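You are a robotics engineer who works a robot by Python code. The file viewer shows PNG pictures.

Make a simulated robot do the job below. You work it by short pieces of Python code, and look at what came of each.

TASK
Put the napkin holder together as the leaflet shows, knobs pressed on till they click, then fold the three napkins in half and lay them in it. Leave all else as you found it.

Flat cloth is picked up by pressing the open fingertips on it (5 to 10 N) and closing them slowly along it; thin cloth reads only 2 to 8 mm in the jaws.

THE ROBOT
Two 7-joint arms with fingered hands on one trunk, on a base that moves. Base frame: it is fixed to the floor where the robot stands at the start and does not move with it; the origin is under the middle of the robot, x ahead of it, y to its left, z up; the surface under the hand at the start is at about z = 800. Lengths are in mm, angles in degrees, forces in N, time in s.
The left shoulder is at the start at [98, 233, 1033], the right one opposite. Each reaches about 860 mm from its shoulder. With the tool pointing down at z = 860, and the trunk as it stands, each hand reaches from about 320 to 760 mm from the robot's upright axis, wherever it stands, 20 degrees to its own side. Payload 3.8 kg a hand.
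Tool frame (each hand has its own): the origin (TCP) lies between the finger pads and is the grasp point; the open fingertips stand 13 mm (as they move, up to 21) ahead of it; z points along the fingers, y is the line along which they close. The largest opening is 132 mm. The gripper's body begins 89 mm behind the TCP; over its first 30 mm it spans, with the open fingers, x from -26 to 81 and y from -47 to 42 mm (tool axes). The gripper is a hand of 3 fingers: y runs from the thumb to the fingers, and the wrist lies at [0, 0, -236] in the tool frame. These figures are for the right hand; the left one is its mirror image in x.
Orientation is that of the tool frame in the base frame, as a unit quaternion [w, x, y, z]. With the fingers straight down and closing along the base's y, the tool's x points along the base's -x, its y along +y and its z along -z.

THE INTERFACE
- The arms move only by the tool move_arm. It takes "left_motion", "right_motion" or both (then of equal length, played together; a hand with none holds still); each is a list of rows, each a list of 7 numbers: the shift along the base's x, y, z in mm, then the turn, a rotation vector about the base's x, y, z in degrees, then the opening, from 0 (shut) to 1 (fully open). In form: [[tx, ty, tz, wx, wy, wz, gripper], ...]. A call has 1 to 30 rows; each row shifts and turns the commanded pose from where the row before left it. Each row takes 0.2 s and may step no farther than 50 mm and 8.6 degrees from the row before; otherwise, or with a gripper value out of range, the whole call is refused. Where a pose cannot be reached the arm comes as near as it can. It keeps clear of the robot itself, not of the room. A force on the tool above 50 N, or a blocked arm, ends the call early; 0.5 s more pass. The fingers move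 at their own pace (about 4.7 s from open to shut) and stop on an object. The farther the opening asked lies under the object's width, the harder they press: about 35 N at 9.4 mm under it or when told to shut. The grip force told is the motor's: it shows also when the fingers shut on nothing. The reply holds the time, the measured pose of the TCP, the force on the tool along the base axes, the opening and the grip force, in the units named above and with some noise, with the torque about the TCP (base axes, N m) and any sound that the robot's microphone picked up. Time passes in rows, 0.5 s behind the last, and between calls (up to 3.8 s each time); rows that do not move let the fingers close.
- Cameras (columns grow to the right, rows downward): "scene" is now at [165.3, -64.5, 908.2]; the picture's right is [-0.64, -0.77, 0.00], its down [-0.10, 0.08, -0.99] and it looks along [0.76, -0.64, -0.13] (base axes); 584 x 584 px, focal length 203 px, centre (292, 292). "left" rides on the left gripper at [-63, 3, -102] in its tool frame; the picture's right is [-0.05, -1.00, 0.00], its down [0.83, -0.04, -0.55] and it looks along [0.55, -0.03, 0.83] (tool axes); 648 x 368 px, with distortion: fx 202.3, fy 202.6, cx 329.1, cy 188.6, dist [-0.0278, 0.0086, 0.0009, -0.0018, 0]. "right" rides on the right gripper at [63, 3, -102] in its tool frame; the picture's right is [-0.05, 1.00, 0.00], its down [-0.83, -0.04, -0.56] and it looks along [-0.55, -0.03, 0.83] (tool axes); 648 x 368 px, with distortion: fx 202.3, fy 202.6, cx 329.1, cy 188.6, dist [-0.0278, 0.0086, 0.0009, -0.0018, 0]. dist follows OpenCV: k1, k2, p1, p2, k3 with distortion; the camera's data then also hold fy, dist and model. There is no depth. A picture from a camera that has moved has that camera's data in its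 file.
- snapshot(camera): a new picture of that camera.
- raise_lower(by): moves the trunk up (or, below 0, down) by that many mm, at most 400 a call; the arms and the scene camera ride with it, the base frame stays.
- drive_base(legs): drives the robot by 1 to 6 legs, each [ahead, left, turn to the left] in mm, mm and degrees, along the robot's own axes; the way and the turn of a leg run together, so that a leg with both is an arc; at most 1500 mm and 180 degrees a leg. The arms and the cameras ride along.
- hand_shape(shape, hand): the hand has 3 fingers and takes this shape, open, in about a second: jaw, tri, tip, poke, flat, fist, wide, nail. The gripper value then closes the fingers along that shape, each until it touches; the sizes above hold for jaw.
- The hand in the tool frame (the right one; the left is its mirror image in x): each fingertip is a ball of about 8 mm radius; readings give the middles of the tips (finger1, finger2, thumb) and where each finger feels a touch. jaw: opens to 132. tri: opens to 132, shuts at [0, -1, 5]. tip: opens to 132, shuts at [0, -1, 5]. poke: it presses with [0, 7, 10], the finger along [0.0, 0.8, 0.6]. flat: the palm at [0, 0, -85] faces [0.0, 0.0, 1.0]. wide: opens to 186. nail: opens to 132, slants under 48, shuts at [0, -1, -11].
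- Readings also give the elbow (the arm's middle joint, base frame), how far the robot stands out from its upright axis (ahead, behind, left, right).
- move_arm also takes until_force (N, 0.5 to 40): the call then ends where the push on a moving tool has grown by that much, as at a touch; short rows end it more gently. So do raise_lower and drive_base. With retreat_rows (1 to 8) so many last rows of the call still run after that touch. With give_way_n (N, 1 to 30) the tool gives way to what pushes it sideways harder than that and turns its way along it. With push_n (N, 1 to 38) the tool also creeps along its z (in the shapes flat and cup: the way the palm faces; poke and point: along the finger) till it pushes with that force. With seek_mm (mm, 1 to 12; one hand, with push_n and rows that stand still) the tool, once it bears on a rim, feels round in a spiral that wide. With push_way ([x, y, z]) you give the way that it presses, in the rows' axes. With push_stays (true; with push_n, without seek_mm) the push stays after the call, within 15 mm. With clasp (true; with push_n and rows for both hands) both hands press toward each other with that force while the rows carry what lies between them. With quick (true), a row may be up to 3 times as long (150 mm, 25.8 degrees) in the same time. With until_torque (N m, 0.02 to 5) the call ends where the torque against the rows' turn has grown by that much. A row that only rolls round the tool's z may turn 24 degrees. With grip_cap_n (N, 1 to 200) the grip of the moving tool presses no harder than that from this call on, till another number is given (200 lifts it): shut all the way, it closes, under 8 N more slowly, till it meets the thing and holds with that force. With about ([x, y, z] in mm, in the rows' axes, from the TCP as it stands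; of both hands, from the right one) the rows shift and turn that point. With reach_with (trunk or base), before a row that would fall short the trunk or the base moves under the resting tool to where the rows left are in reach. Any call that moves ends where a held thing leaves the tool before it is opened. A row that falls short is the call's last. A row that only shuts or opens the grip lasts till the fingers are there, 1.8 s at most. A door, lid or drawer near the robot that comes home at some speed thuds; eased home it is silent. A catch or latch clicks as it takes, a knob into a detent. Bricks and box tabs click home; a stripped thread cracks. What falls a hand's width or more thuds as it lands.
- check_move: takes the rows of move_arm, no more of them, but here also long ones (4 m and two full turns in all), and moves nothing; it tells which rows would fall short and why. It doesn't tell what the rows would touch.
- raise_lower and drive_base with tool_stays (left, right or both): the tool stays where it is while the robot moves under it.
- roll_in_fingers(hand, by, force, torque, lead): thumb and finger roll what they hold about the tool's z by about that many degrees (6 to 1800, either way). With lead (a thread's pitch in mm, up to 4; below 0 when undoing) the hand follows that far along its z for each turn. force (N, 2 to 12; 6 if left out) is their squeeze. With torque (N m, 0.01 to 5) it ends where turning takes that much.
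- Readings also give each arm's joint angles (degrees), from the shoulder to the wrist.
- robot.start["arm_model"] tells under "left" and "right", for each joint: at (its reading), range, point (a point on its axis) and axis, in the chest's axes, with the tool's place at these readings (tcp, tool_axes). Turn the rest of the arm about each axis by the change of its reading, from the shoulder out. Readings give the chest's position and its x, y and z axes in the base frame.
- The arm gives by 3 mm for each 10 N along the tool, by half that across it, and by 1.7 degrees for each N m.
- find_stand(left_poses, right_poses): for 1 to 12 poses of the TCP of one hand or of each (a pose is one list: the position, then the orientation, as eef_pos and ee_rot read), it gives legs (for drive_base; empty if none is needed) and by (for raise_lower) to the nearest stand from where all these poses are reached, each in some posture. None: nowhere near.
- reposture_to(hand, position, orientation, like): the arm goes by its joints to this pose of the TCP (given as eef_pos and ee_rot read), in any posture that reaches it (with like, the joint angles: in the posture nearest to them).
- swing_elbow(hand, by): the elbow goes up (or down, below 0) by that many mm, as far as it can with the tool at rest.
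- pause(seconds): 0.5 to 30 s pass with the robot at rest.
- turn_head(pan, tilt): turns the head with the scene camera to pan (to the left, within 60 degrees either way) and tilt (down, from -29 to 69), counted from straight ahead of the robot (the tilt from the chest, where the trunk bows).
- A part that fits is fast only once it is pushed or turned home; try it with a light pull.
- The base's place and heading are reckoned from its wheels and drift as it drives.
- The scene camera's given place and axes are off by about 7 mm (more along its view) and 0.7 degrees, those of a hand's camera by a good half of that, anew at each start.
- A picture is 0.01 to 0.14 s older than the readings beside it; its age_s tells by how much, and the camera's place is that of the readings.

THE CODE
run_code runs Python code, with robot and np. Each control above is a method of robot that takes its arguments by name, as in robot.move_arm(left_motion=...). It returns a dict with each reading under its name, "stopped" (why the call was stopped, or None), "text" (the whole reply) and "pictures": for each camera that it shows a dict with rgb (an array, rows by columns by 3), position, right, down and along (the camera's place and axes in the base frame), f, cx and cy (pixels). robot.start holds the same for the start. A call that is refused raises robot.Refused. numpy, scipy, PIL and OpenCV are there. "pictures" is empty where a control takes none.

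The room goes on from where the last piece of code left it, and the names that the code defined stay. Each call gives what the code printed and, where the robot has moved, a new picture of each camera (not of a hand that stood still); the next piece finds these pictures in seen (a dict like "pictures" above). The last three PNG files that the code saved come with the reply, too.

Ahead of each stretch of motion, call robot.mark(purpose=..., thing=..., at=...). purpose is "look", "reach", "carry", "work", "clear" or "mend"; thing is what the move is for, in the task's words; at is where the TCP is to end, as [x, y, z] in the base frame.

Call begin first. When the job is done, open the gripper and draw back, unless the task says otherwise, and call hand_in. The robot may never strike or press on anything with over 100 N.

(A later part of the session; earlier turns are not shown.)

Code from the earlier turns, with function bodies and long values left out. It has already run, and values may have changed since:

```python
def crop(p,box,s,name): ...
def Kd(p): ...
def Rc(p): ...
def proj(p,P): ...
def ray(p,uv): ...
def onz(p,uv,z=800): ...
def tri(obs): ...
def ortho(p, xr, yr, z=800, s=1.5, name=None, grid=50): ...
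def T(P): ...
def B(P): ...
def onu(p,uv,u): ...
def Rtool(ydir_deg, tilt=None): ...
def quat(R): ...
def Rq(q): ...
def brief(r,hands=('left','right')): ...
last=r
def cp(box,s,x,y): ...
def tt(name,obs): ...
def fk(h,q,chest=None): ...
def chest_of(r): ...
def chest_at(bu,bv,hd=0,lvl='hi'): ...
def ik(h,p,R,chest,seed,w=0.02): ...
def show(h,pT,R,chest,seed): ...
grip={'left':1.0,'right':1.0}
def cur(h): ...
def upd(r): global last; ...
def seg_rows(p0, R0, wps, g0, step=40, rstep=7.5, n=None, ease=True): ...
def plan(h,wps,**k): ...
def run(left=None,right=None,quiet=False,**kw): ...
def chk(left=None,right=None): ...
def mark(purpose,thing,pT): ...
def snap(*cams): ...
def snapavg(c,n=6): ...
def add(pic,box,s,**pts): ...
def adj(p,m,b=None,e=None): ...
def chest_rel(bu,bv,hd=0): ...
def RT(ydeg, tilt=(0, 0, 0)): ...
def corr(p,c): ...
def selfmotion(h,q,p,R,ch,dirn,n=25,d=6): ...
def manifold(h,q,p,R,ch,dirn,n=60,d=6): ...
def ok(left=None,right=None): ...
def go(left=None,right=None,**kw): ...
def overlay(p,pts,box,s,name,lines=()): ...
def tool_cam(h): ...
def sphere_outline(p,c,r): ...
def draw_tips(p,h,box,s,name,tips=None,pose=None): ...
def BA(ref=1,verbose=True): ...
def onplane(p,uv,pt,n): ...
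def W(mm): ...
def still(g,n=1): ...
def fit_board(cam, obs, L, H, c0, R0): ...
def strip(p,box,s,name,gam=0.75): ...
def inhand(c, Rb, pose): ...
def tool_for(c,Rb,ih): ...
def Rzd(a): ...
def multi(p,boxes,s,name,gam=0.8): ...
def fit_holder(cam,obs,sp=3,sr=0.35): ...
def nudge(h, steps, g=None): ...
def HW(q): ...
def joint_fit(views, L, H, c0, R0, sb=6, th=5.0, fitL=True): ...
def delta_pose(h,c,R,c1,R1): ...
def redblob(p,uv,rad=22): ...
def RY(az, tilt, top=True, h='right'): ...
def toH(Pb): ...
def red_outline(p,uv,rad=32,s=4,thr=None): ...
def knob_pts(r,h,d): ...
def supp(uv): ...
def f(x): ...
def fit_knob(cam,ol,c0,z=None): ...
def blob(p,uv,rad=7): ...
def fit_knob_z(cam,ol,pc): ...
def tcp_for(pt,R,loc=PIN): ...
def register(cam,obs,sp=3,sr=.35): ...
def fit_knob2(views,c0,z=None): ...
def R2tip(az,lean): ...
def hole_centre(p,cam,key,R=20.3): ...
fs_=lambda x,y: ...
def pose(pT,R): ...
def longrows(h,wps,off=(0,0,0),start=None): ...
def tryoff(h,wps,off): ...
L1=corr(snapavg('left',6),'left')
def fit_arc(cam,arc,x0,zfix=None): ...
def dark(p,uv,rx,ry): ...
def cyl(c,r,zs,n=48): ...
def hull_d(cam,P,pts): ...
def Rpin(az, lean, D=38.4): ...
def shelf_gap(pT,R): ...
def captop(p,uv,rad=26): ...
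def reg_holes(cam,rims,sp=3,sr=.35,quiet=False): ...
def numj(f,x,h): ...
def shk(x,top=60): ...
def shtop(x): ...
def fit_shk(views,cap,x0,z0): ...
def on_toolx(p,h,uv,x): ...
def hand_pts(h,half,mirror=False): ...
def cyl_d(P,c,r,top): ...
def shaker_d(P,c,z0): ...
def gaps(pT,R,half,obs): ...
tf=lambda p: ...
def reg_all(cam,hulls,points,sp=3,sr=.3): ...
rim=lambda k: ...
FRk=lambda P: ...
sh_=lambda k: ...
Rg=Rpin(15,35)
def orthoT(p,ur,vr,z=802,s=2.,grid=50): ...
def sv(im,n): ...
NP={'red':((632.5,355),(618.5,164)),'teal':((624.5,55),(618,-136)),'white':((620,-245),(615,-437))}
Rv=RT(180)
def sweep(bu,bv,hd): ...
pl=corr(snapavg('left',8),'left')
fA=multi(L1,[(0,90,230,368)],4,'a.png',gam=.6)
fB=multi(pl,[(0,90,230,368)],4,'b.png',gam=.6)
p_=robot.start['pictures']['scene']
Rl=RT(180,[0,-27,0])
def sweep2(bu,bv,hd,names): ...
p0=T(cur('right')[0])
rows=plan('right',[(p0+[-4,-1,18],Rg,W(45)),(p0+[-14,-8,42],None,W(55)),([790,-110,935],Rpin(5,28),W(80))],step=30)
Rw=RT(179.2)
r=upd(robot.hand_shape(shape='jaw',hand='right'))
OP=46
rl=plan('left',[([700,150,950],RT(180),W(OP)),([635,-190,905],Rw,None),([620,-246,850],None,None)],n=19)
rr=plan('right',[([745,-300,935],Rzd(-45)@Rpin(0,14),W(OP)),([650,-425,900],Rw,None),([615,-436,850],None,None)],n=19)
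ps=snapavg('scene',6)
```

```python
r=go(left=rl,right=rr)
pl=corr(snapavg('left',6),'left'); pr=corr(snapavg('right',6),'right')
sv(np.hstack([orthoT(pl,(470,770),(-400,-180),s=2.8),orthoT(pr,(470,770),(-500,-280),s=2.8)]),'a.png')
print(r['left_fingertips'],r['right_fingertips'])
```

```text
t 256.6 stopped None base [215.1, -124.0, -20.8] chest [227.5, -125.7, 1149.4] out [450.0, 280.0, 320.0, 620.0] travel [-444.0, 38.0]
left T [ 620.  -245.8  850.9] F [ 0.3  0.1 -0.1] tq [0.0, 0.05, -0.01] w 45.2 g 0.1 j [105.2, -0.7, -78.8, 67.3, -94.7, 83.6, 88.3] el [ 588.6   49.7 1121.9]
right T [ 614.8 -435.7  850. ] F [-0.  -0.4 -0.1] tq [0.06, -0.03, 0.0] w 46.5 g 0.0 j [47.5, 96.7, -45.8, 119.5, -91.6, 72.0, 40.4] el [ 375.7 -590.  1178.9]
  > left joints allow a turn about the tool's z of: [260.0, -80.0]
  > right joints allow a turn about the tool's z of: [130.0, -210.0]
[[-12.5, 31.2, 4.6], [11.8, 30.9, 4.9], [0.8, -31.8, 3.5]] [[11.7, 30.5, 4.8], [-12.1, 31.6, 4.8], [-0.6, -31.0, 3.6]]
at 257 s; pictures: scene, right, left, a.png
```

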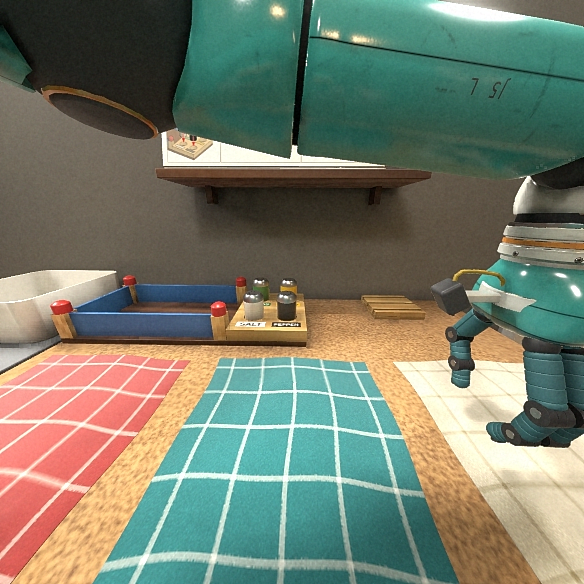

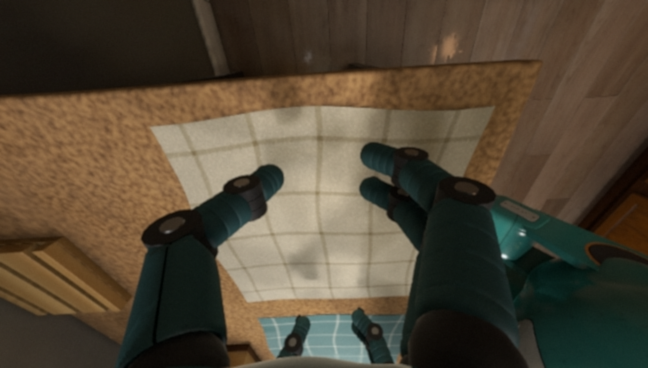

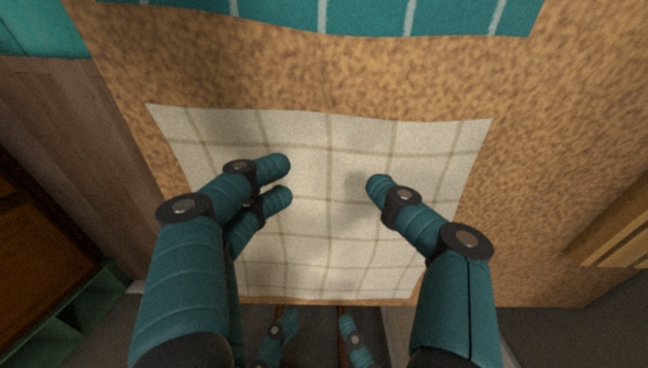

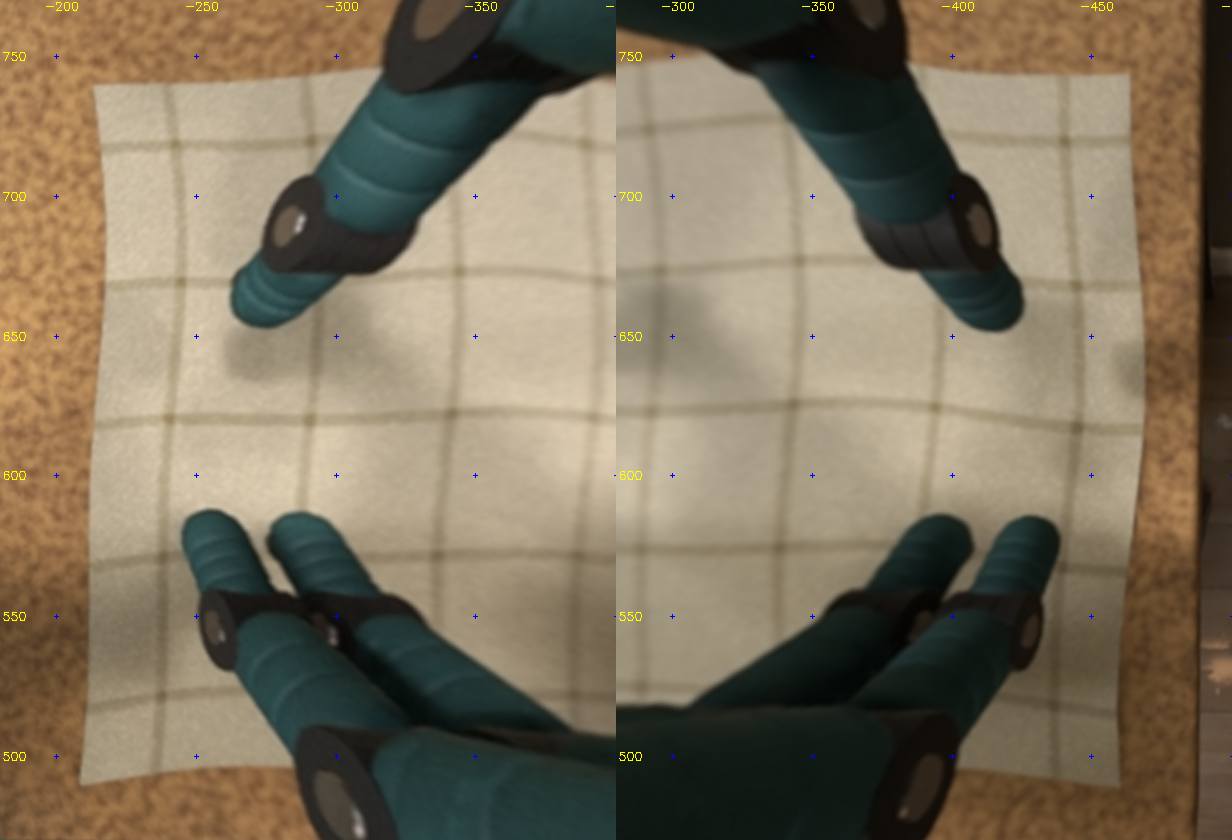

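```python
rl=plan('left',[([618,-246,820],Rw,W(OP))],n=3); rr=plan('right',[([617,-436,820],Rw,W(OP))],n=3)
r=go(left=rl,right=rr,quiet=True)
mark('work','white napkin',[617,-436,816])
r=run(left=still(W(OP),5),right=still(W(OP),5),push_n=7)
```

```text
t 259.2 stopped None base [215.1, -124.0, -20.8] chest [227.0, -124.8, 1149.4] out [440.0, 280.0, 320.0, 620.0] travel [-444.0, 38.0]
left T [ 617.4 -246.3  814.8] F [0.3 0.5 7. ] tq [0.02, 0.07, 0.01] w 46.0 g 0.1 j [102.0, -2.5, -81.6, 65.0, -96.7, 80.6, 87.5] el [ 583.4   46.6 1101.9]
right T [ 617.2 -436.1  816.2] F [-0.7 -1.   9.2] tq [0.06, 0.09, 0.02] w 44.8 g 0.0 j [45.6, 92.7, -47.7, 117.2, -96.3, 70.3, 40.9] el [ 383.  -589.3 1155.9]
  > left_mean force: [0.39, 0.16, 4.4]
  > right_mean force: [-0.64, -0.6, 5.6]
  > left joints allow a turn about the tool's z of: [260.0, -80.0]
  > right joints allow a turn about the tool's z of: [130.0, -210.0]
at 259 s; pictures: scene, right, left
```

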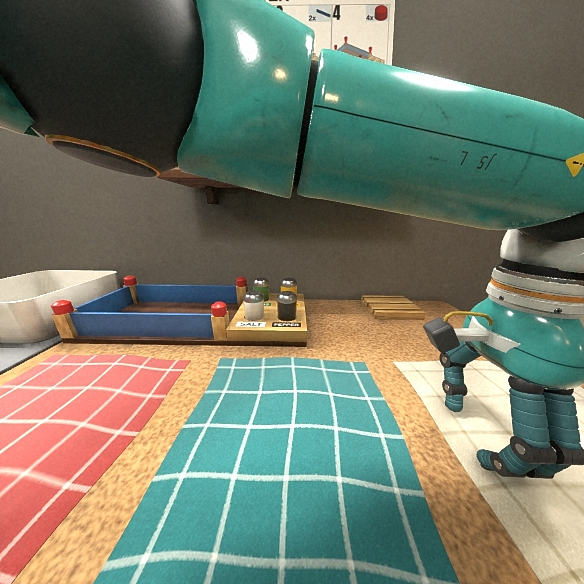

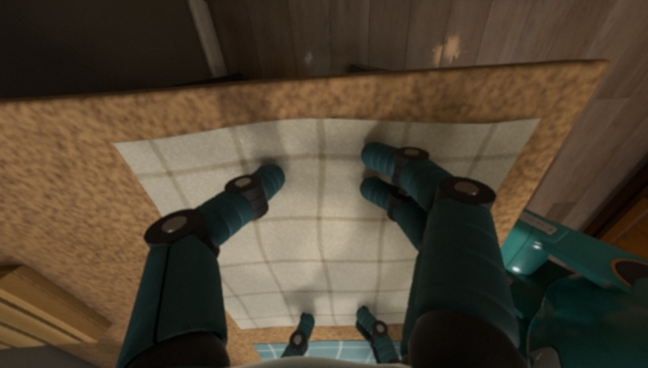

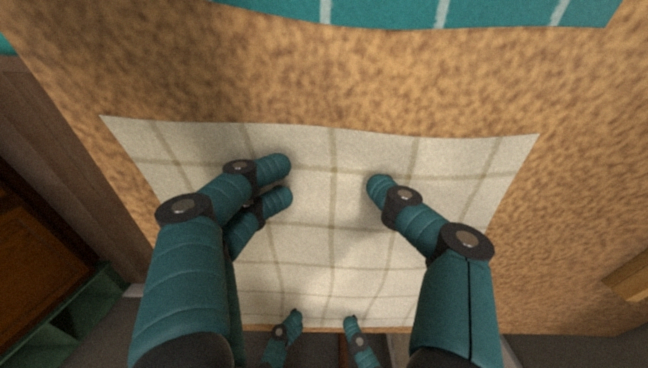

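```python
cl=[[0,0,0,0,0,0,W(w)] for w in (41,36,31,26,21,16,11,6,0)]+still(0,2)
r=run(left=cl,right=cl,push_n=7)
print(r['left_fingertips'],r['right_fingertips'])
pl=corr(snapavg('left',6),'left'); pr=corr(snapavg('right',6),'right'); ps=corr(snapavg('scene',6),'scene')
strip(pl,(90,80,560,340),2.8,'a.png',gam=.9); strip(pr,(90,80,560,340),2.8,'b.png',gam=.7); strip(ps,(380,340,584,584),4,'c.png',gam=1.6)
```

```text
t 261.1 stopped stopped in row 5 (right hand): the held thing left the tool; the commanded pose is now the measured one base [215.1, -124.0, -20.8] chest [227.4, -125.2, 1149.3] out [440.0, 280.0, 320.0, 620.0] travel [-445.0, 37.0]
left T [ 619.  -246.1  814.2] F [ 0.2  0.2 -0.1] tq [-0.02, 0.04, 0.01] w 15.2 g 14.6 j [102.1, -2.4, -81.8, 65.2, -97.0, 80.4, 87.8] el [ 583.4   46.6 1101.9]
right T [ 618.7 -435.7  815. ] F [ 0.9 -0.6  6.6] tq [0.06, -0.02, 0.0] w 18.8 g 0.1 j [45.5, 92.6, -47.7, 117.2, -96.4, 70.0, 40.9] el [ 382.7 -589.4 1155. ]
  > left_mean force: [0.78, 0.1, 6.48]
  > right_mean force: [-1.59, -0.02, 4.92]
  > left joints allow a turn about the tool's z of: [260.0, -80.0]
  > right joints allow a turn about the tool's z of: [130.0, -210.0]
  > stopped in row 5 (right hand): the held thing left the tool; the commanded pose is now the measured one
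[[-12.7, 7.3, 0.6], [11.8, 7.4, 1.3], [-0.1, -5.3, -2.8]] [[12.1, 15.9, 4.6], [-12.4, 15.5, 4.8], [-0.2, -15.7, 3.4]]
at 261 s; pictures: scene, right, left, a.png, b.png, c.png
```

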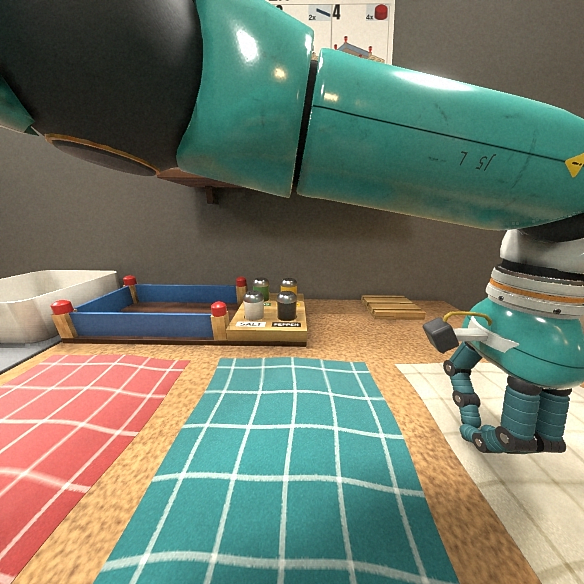

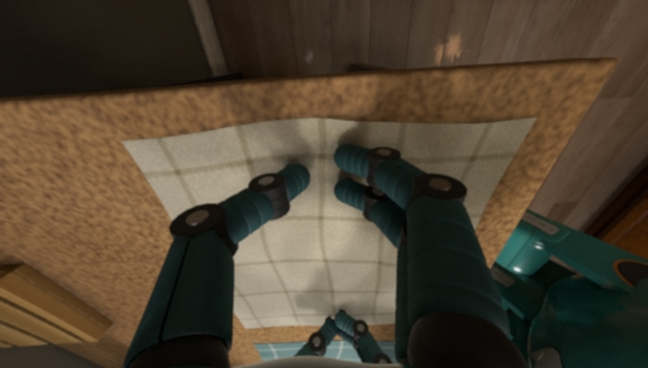

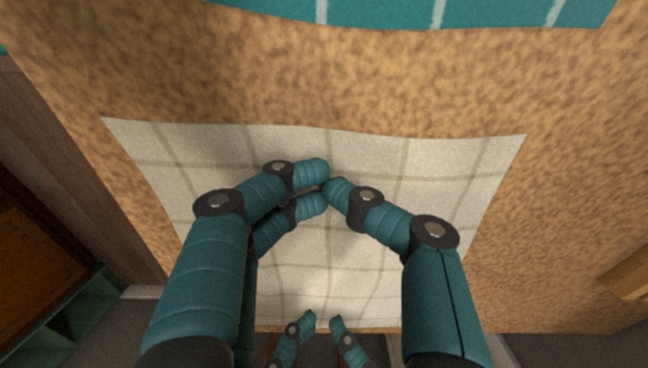

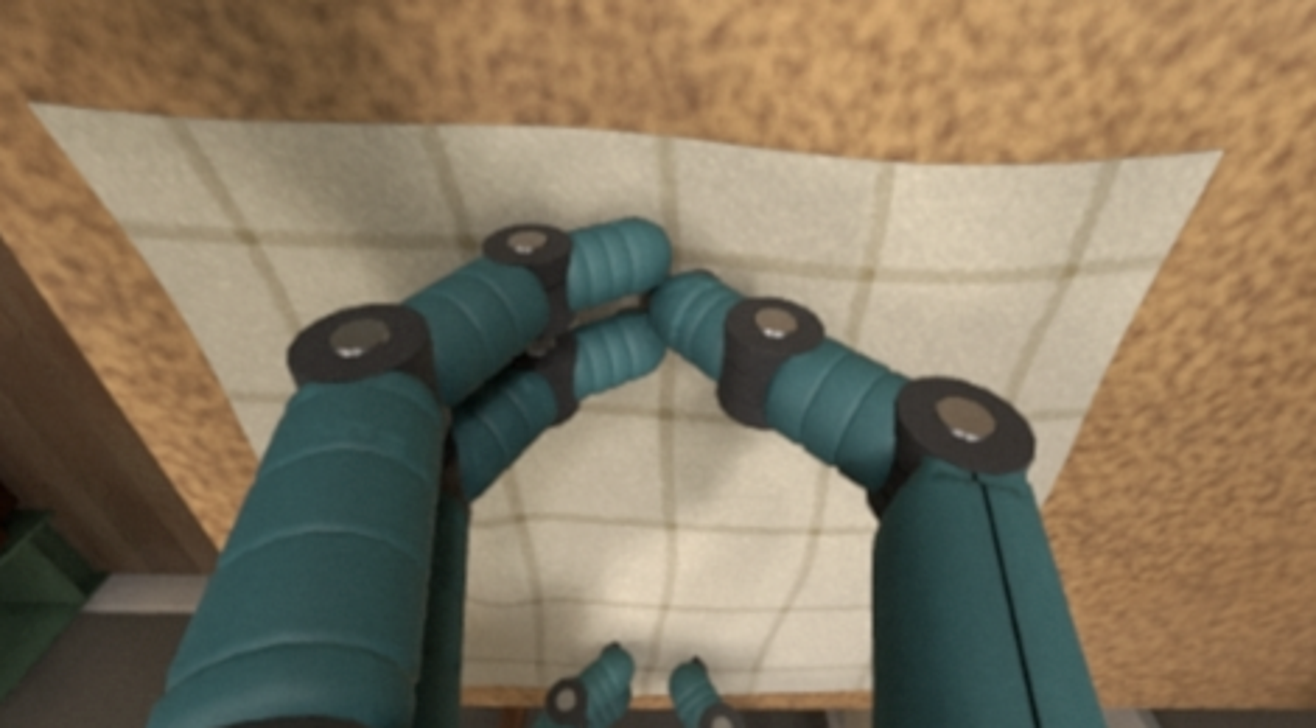

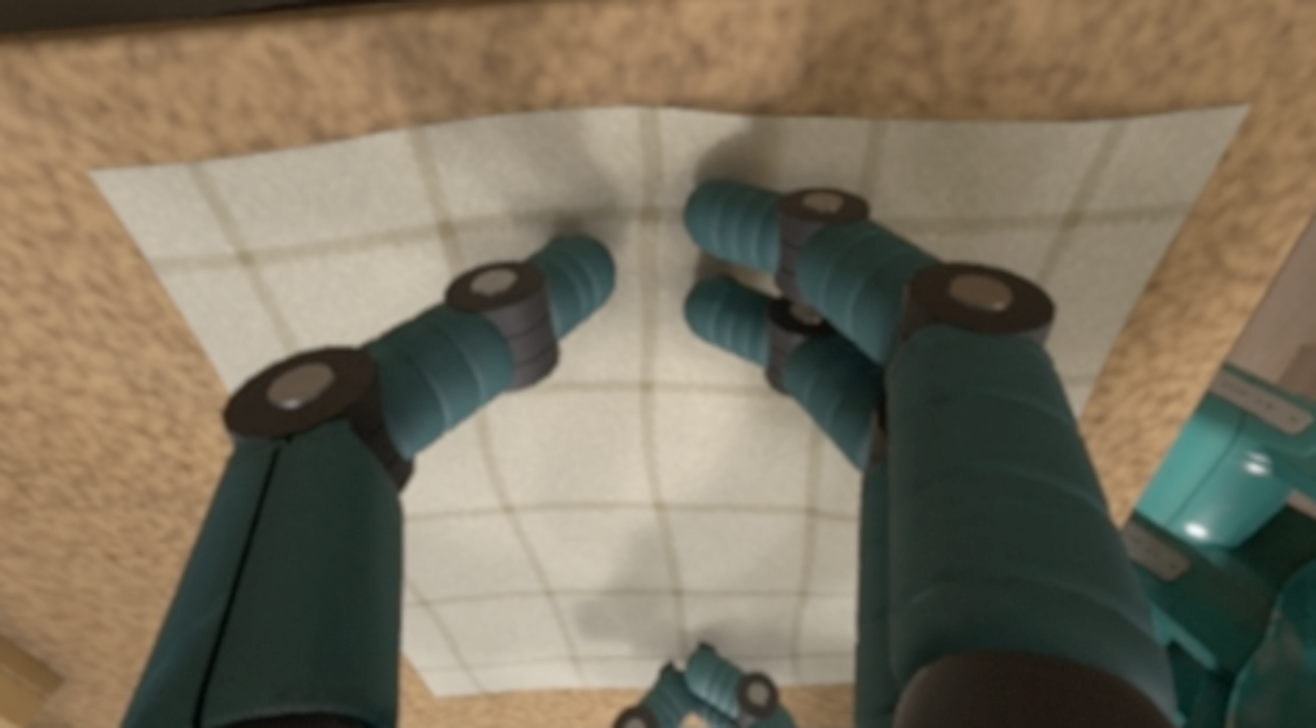

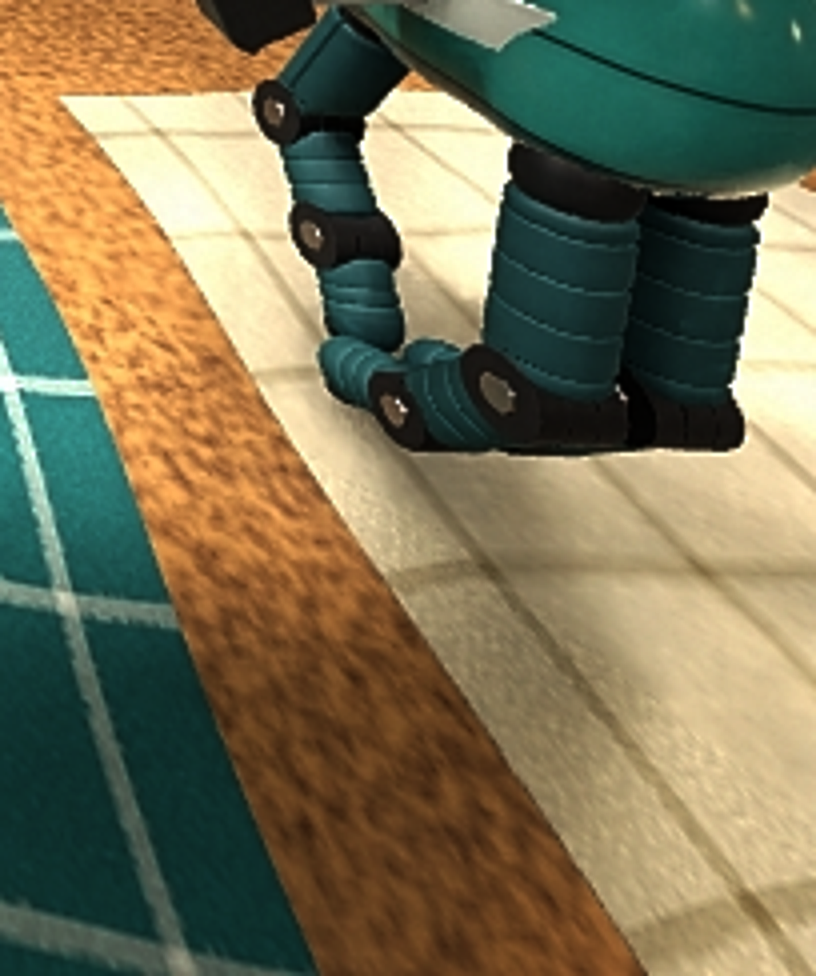

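```python
sv(np.hstack([orthoT(pl,(470,770),(-400,-180),s=2.8),orthoT(pr,(470,770),(-500,-280),s=2.8)]),'a.png')
fl=multi(pl,[(270,285,400,368)],9,'b.png',gam=.8); fr=multi(pr,[(270,285,400,368)],9,'c.png',gam=.6)
print(r['text'])
```

```text
time_s: 261.1
left_eef_pos: [494.1, -446.8, 814.2]
left_ee_rot: [0.0, -0.561, 0.828, -0.004]
left_contact_force: [0.2, 0.1, -0.1]
left_mean force: [0.78, 0.1, 6.48]
left_torque: [-0.02, 0.04, 0.01]
left_grip_width: 15.2
left_grasp_force: 14.6
left_shape: jaw
left_fingertips: [[-12.7, 7.3, 0.6], [11.8, 7.4, 1.3], [-0.1, -5.3, -2.8]]
left_joint angles: [102.1, -2.4, -81.8, 65.2, -97.0, 80.4, 87.8]
left_elbow: [562.9, -160.1, 1101.9]
right_eef_pos: [427.6, -624.3, 815.0]
right_ee_rot: [0.001, -0.559, 0.829, -0.001]
right_contact_force: [0.6, -0.9, 6.6]
right_mean force: [-1.59, -0.02, 4.92]
right_torque: [0.06, -0.02, 0.0]
right_grip_width: 18.8
right_grasp_force: 0.1
right_shape: jaw
right_fingertips: [[12.1, 15.9, 4.6], [-12.4, 15.5, 4.8], [-0.2, -15.7, 3.4]]
right_joint angles: [45.5, 92.6, -47.7, 117.2, -96.4, 70.0, 40.9]
right_elbow: [152.8, -685.9, 1155.0]
left joints allow a turn about the tool's z of: [260.0, -80.0]
right joints allow a turn about the tool's z of: [130.0, -210.0]
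trunk travel left (down, up): [-445.0, 37.0]
robot x, y, heading: [215.1, -124.0, -20.8]
stands out: [440.0, 280.0, 320.0, 620.0]
chest position: [227.4, -125.2, 1149.3]
chest axes: [[0.8982, -0.3387, -0.2803], [0.3527, 0.9357, -0.0003], [0.2624, -0.0986, 0.9599]]
head pan, tilt: [0.1, 20.0]
stopped in row 5 (right hand): the held thing left the tool; the commanded pose is now the measured one
at 261 s; pictures: a.png, b.png, c.png
```

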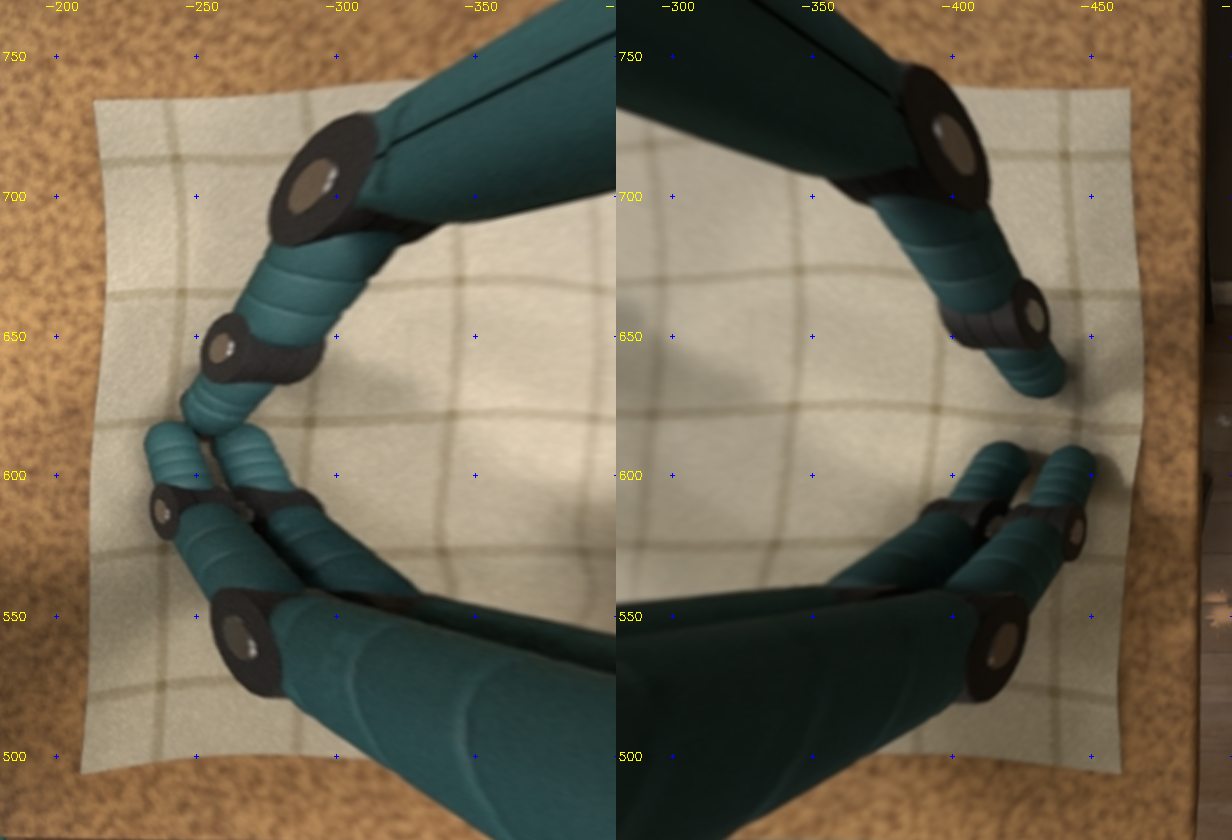

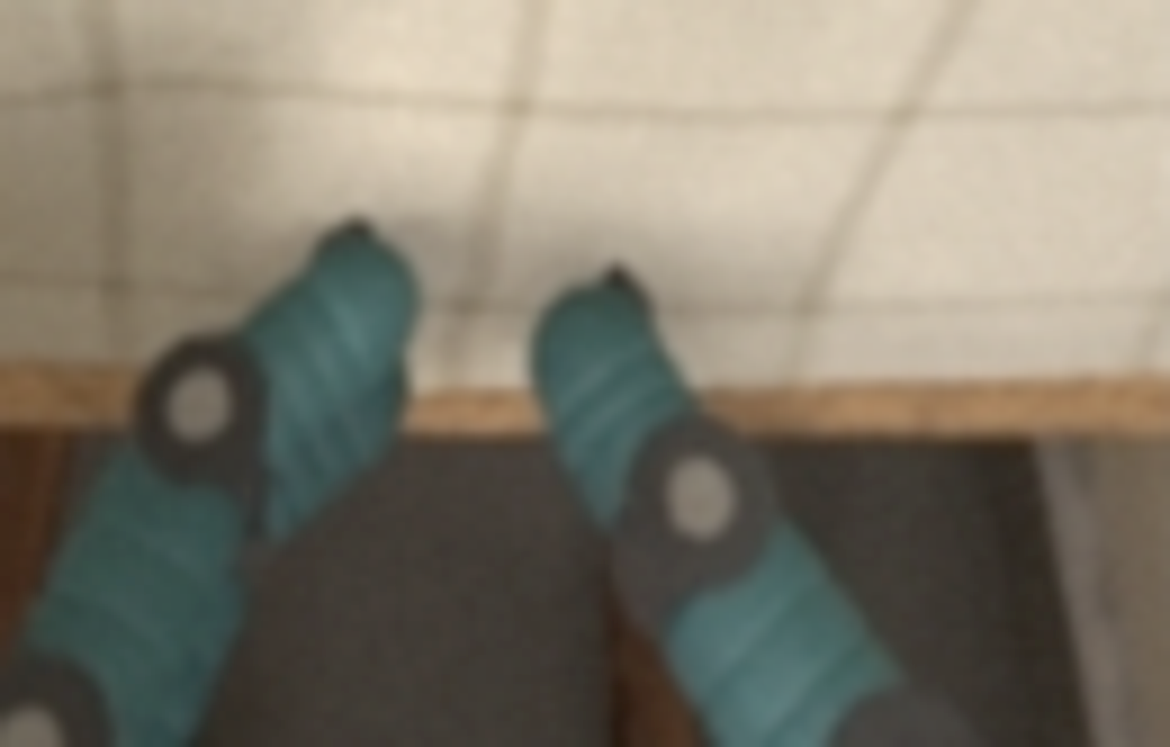

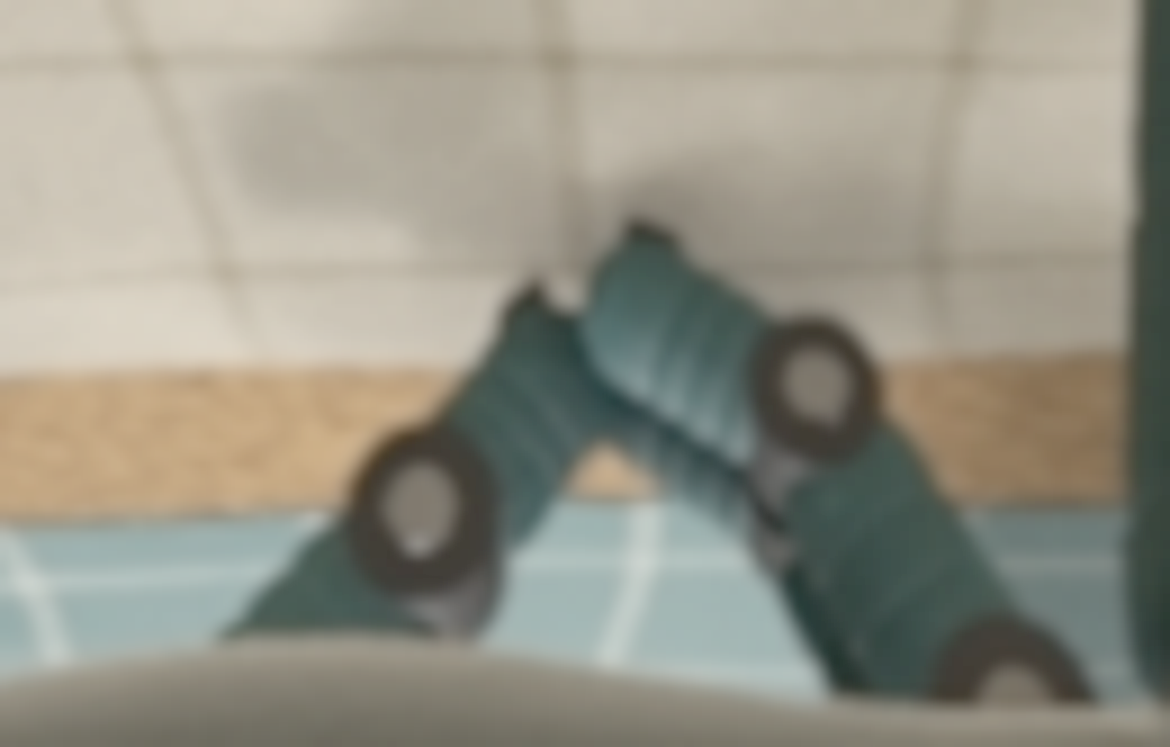

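```python
cl=[[0,0,0,0,0,0,W(w)] for w in (15,11,7,3,0)]+still(0,2)
r=run(right=cl,push_n=8)
print(r['right_fingertips'])
pl=corr(snapavg('left',6),'left'); pr=corr(snapavg('right',6),'right')
strip(pr,(90,80,560,340),2.8,'a.png',gam=.7); fl=multi(pl,[(270,285,400,368)],9,'b.png',gam=.8)
```

```text
t 263.3 stopped stopped in row 7 (right hand): the held thing left the tool; the commanded pose is now the measured one base [215.2, -124.1, -20.7] chest [227.6, -125.5, 1149.7] out [440.0, 280.0, 320.0, 620.0] travel [-445.0, 37.0]
right T [ 618.5 -435.3  814.3] F [ 2.7 -1.2  7.1] tq [0.01, -0.05, 0.0] w 0.0 g 19.8 j [45.3, 92.6, -47.7, 117.2, -96.7, 69.9, 41.0] el [ 382.7 -589.4 1155. ]
  > left_mean force: [0.8, -0.11, 2.76]
  > right_mean force: [-1.51, -0.23, 6.63]
  > right joints allow a turn about the tool's z of: [130.0, -210.0]
  > stopped in row 7 (right hand): the held thing left the tool; the commanded pose is now the measured one
[[12.4, 5.5, 3.5], [-12.0, 5.4, 3.7], [-0.1, -0.4, 1.5]]
at 263 s; pictures: scene, right, left, a.png, b.png
```

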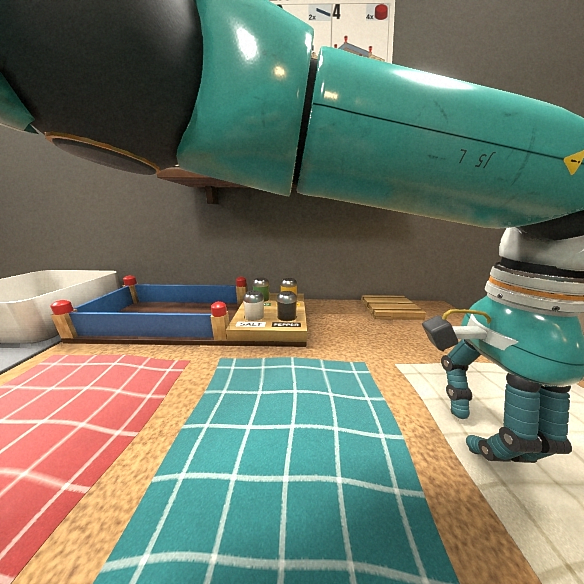

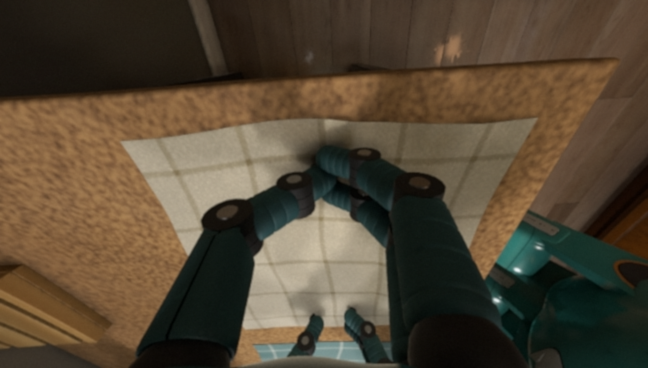

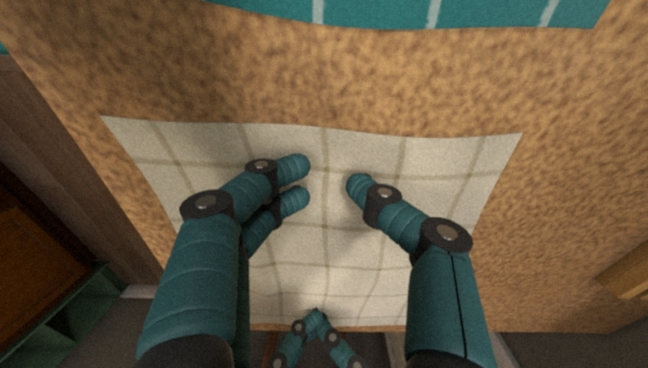

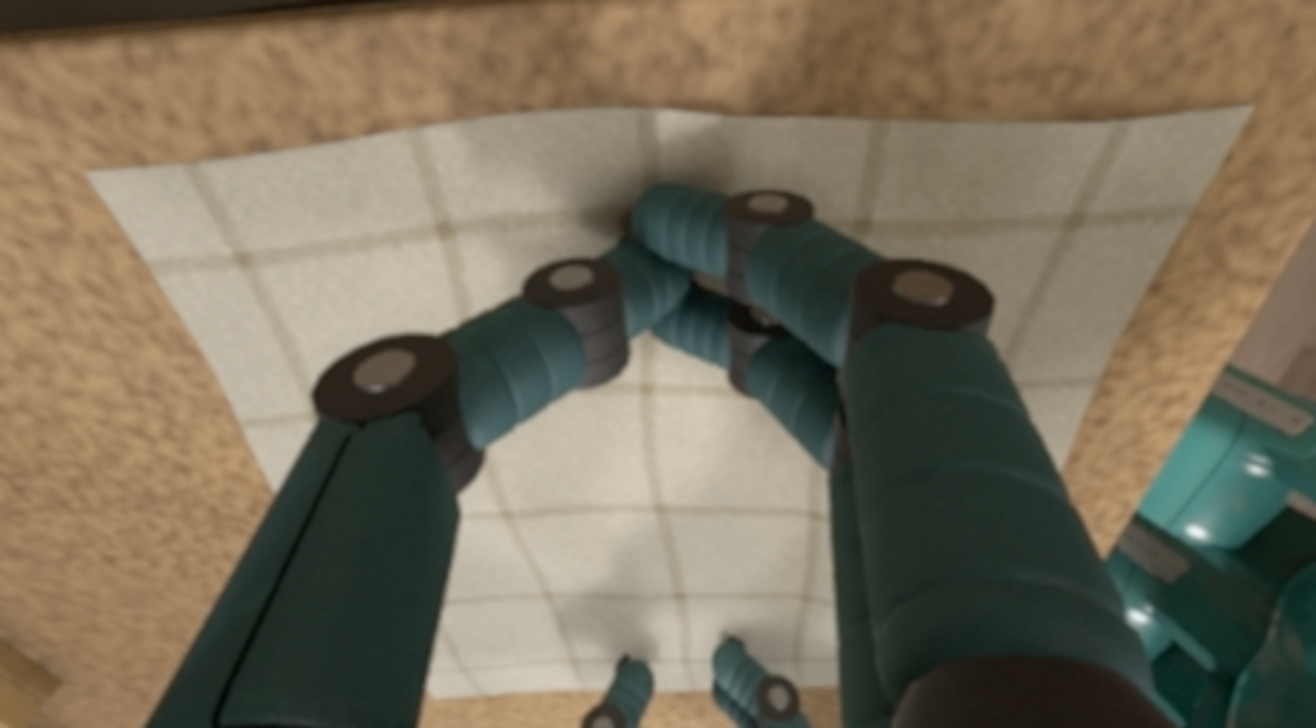

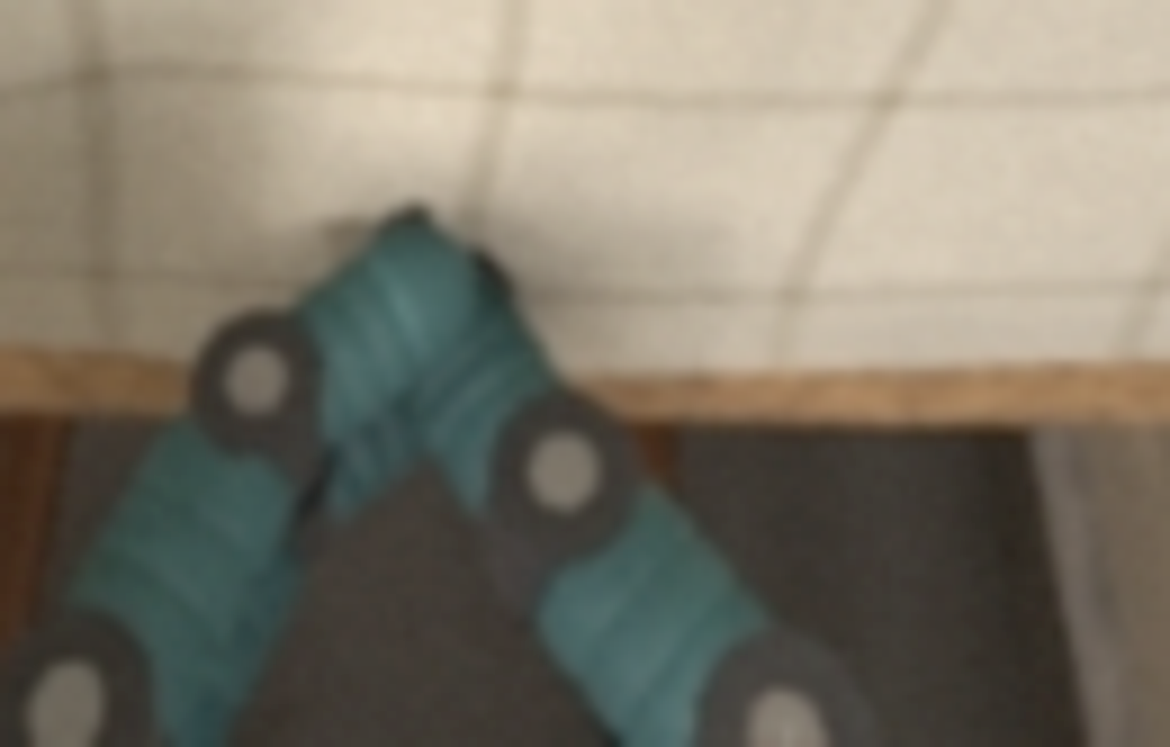

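```python
mark('mend','white napkin',[617,-436,816])
OP=110
rl=nudge('left',[(0,0,9)],W(21))+nudge('left',[(-1,0,6)],W(OP))+still(W(OP),2)
rr=nudge('right',[(0,0,9)],0)+nudge('right',[(-1,0,6)],W(OP))+still(W(OP),2)
r=run(left=rl,right=rr)
print(r['left_fingertips'],r['right_fingertips'])
pl=corr(snapavg('left',6),'left'); pr=corr(snapavg('right',6),'right'); ps=corr(snapavg('scene',6),'scene')
sv(np.hstack([orthoT(pl,(470,770),(-480,-190),s=2.4),orthoT(pr,(470,770),(-490,-200),s=2.4)]),'a.png')
fl=multi(pl,[(230,270,440,368)],6,'b.png',gam=.8)
```

```text
t 264.6 stopped None base [215.1, -124.0, -20.8] chest [227.5, -125.8, 1149.6] out [450.0, 280.0, 320.0, 620.0] travel [-445.0, 37.0]
left T [ 619.1 -246.2  830.3] F [-0.1  0.1 -0.1] tq [-0.02, 0.01, 0.0] w 103.9 g 0.0 j [103.5, -1.6, -80.6, 66.5, -96.1, 81.7, 88.4] el [ 585.9   48.8 1111. ]
right T [ 615.2 -435.2  826.8] F [ 0.1 -0.2  0. ] tq [0.02, 0.01, 0.0] w 105.6 g 0.0 j [45.8, 94.1, -46.8, 118.4, -94.8, 70.7, 40.9] el [ 379.9 -590.5 1164. ]
  > left_mean force: [0.16, 0.17, -0.16]
  > right_mean force: [-0.08, -0.18, -0.09]
  > left joints allow a turn about the tool's z of: [260.0, -80.0]
  > right joints allow a turn about the tool's z of: [130.0, -210.0]
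[[-11.6, 62.2, 5.9], [12.2, 62.4, 4.8], [0.2, -63.2, 3.9]] [[12.0, 62.8, 4.9], [-11.4, 62.3, 4.4], [0.3, -64.3, 4.6]]
at 265 s; pictures: scene, right, left, a.png, b.png
```

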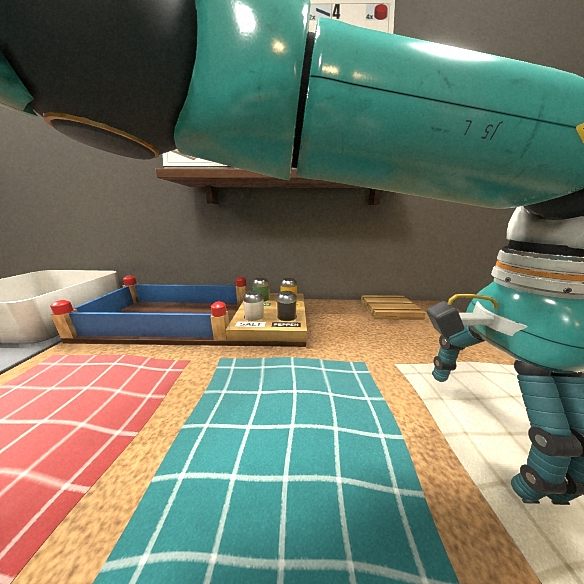

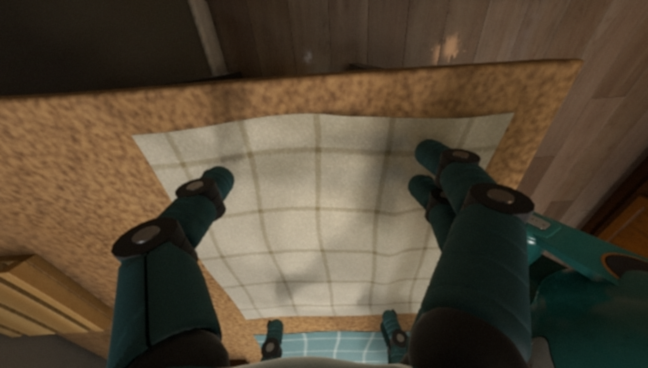

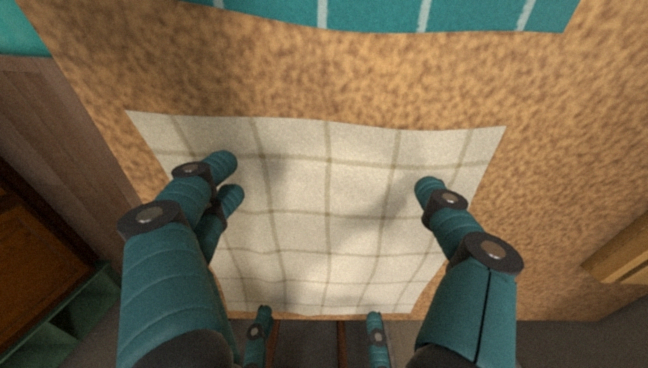

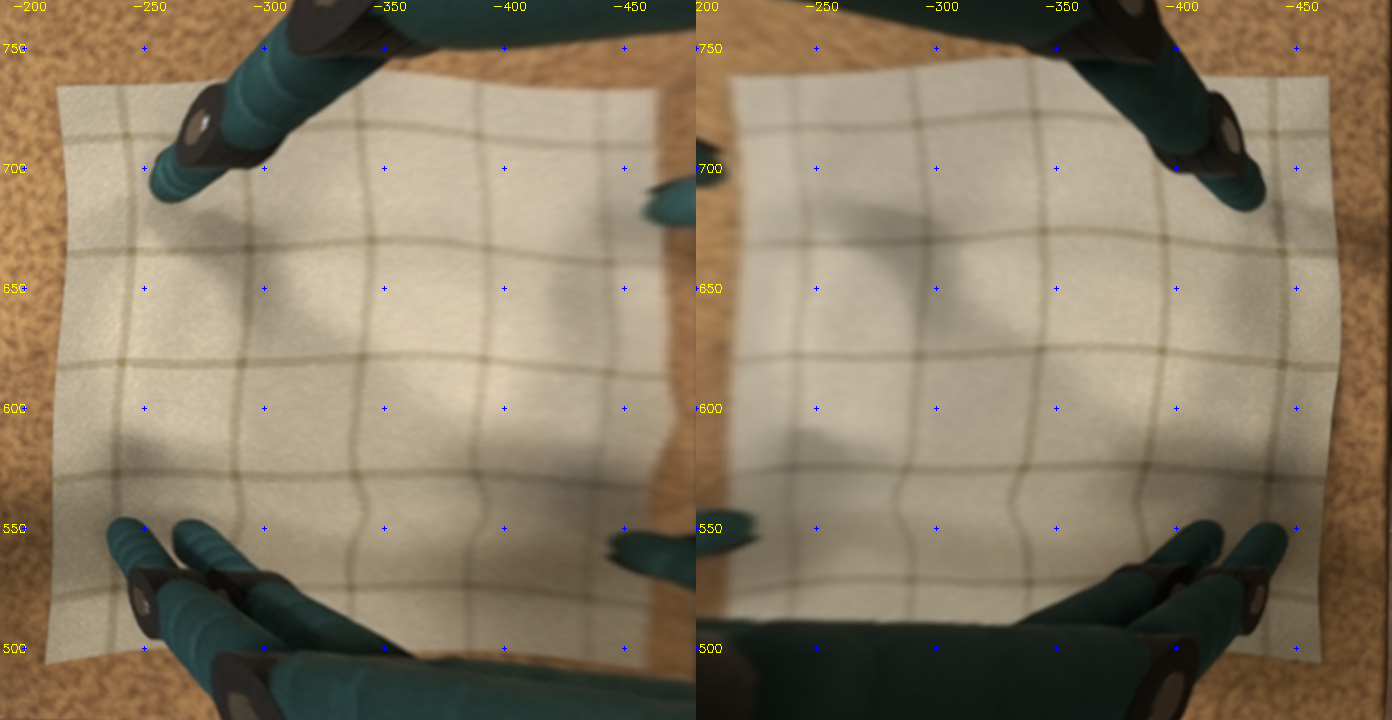

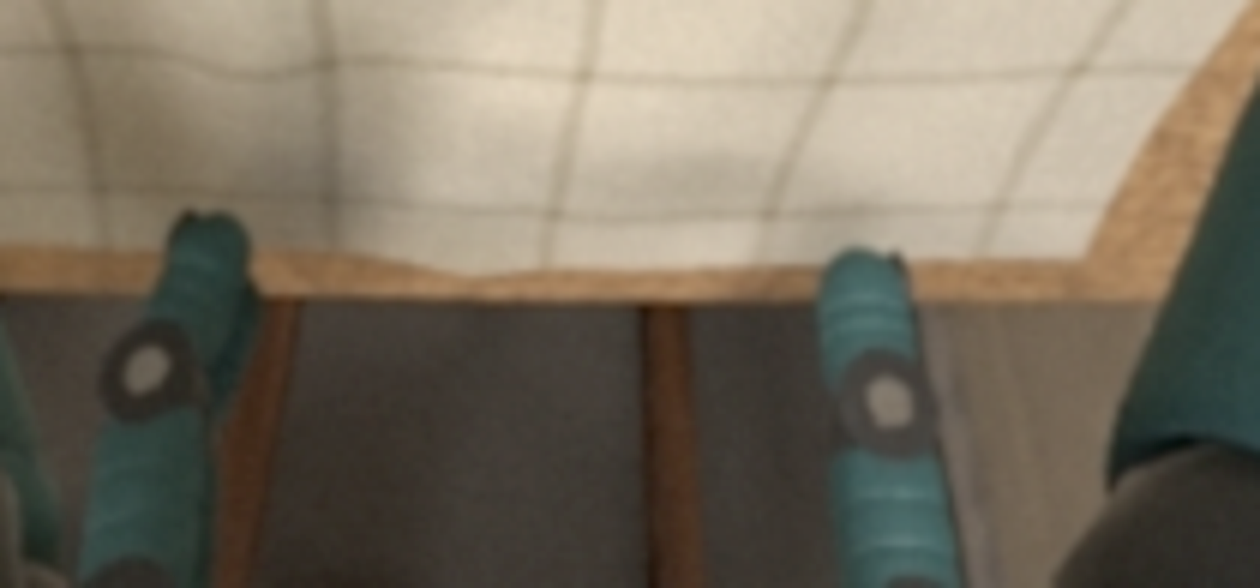

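```python
rl=plan('left',[([617,-246,819],Rw,W(OP))],n=2); rr=plan('right',[([617,-436,819],Rw,W(OP))],n=2)
r=go(left=rl,right=rr,quiet=True)
mark('work','white napkin',[617,-436,816])
cl=still(W(OP),4)+[[0,0,0,0,0,0,W(w)] for w in (106,102,98,94,90,86,82,78)]
r=run(left=cl,right=cl,push_n=7)
print(r['left_fingertips'],r['right_fingertips'])
def look2(u=(470,770),vl=(-480,-190),vr=(-490,-200)):
    global pl,pr,ps
    pl=corr(snapavg('left',5),'left'); pr=corr(snapavg('right',5),'right'); ps=corr(snapavg('scene',4),'scene')
    sv(np.hstack([orthoT(pl,u,vl,s=2.4),orthoT(pr,u,vr,s=2.4)]),'a.png')
    strip(pl,(90,80,560,368),2.6,'b.png',gam=.9)
look2()
```

```text
t 271.0 stopped None base [215.1, -124.0, -20.8] chest [226.4, -124.8, 1149.5] out [440.0, 280.0, 320.0, 620.0] travel [-445.0, 37.0]
left T [ 614.3 -247.   814. ] F [-3.  -0.2  7. ] tq [0.13, 0.17, 0.02] w 48.8 g 2.0 j [101.9, -2.6, -81.5, 64.9, -96.3, 80.5, 87.5] el [ 582.4   46.4 1101.1]
right T [ 614.1 -436.   815.3] F [-3.9  0.1  7.4] tq [0.16, 0.28, 0.01] w 60.4 g 3.1 j [45.3, 92.5, -47.4, 117.1, -96.0, 70.8, 40.6] el [ 383.  -589.5 1154.9]
  > left_mean force: [-0.02, 0.12, 6.53]
  > right_mean force: [-0.4, 0.01, 6.41]
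  > right_touch: [-, -, [1.8, -38.9, 12.7]]
  > left joints allow a turn about the tool's z of: [260.0, -80.0]
  > right joints allow a turn about the tool's z of: [130.0, -210.0]
[[-11.7, 34.8, 5.2], [12.6, 32.9, 4.8], [0.0, -29.8, 2.9]] [[11.9, 41.2, 5.0], [-12.2, 41.3, 6.0], [0.4, -35.2, 2.7]]
at 271 s; pictures: scene, right, left, a.png, b.png
```

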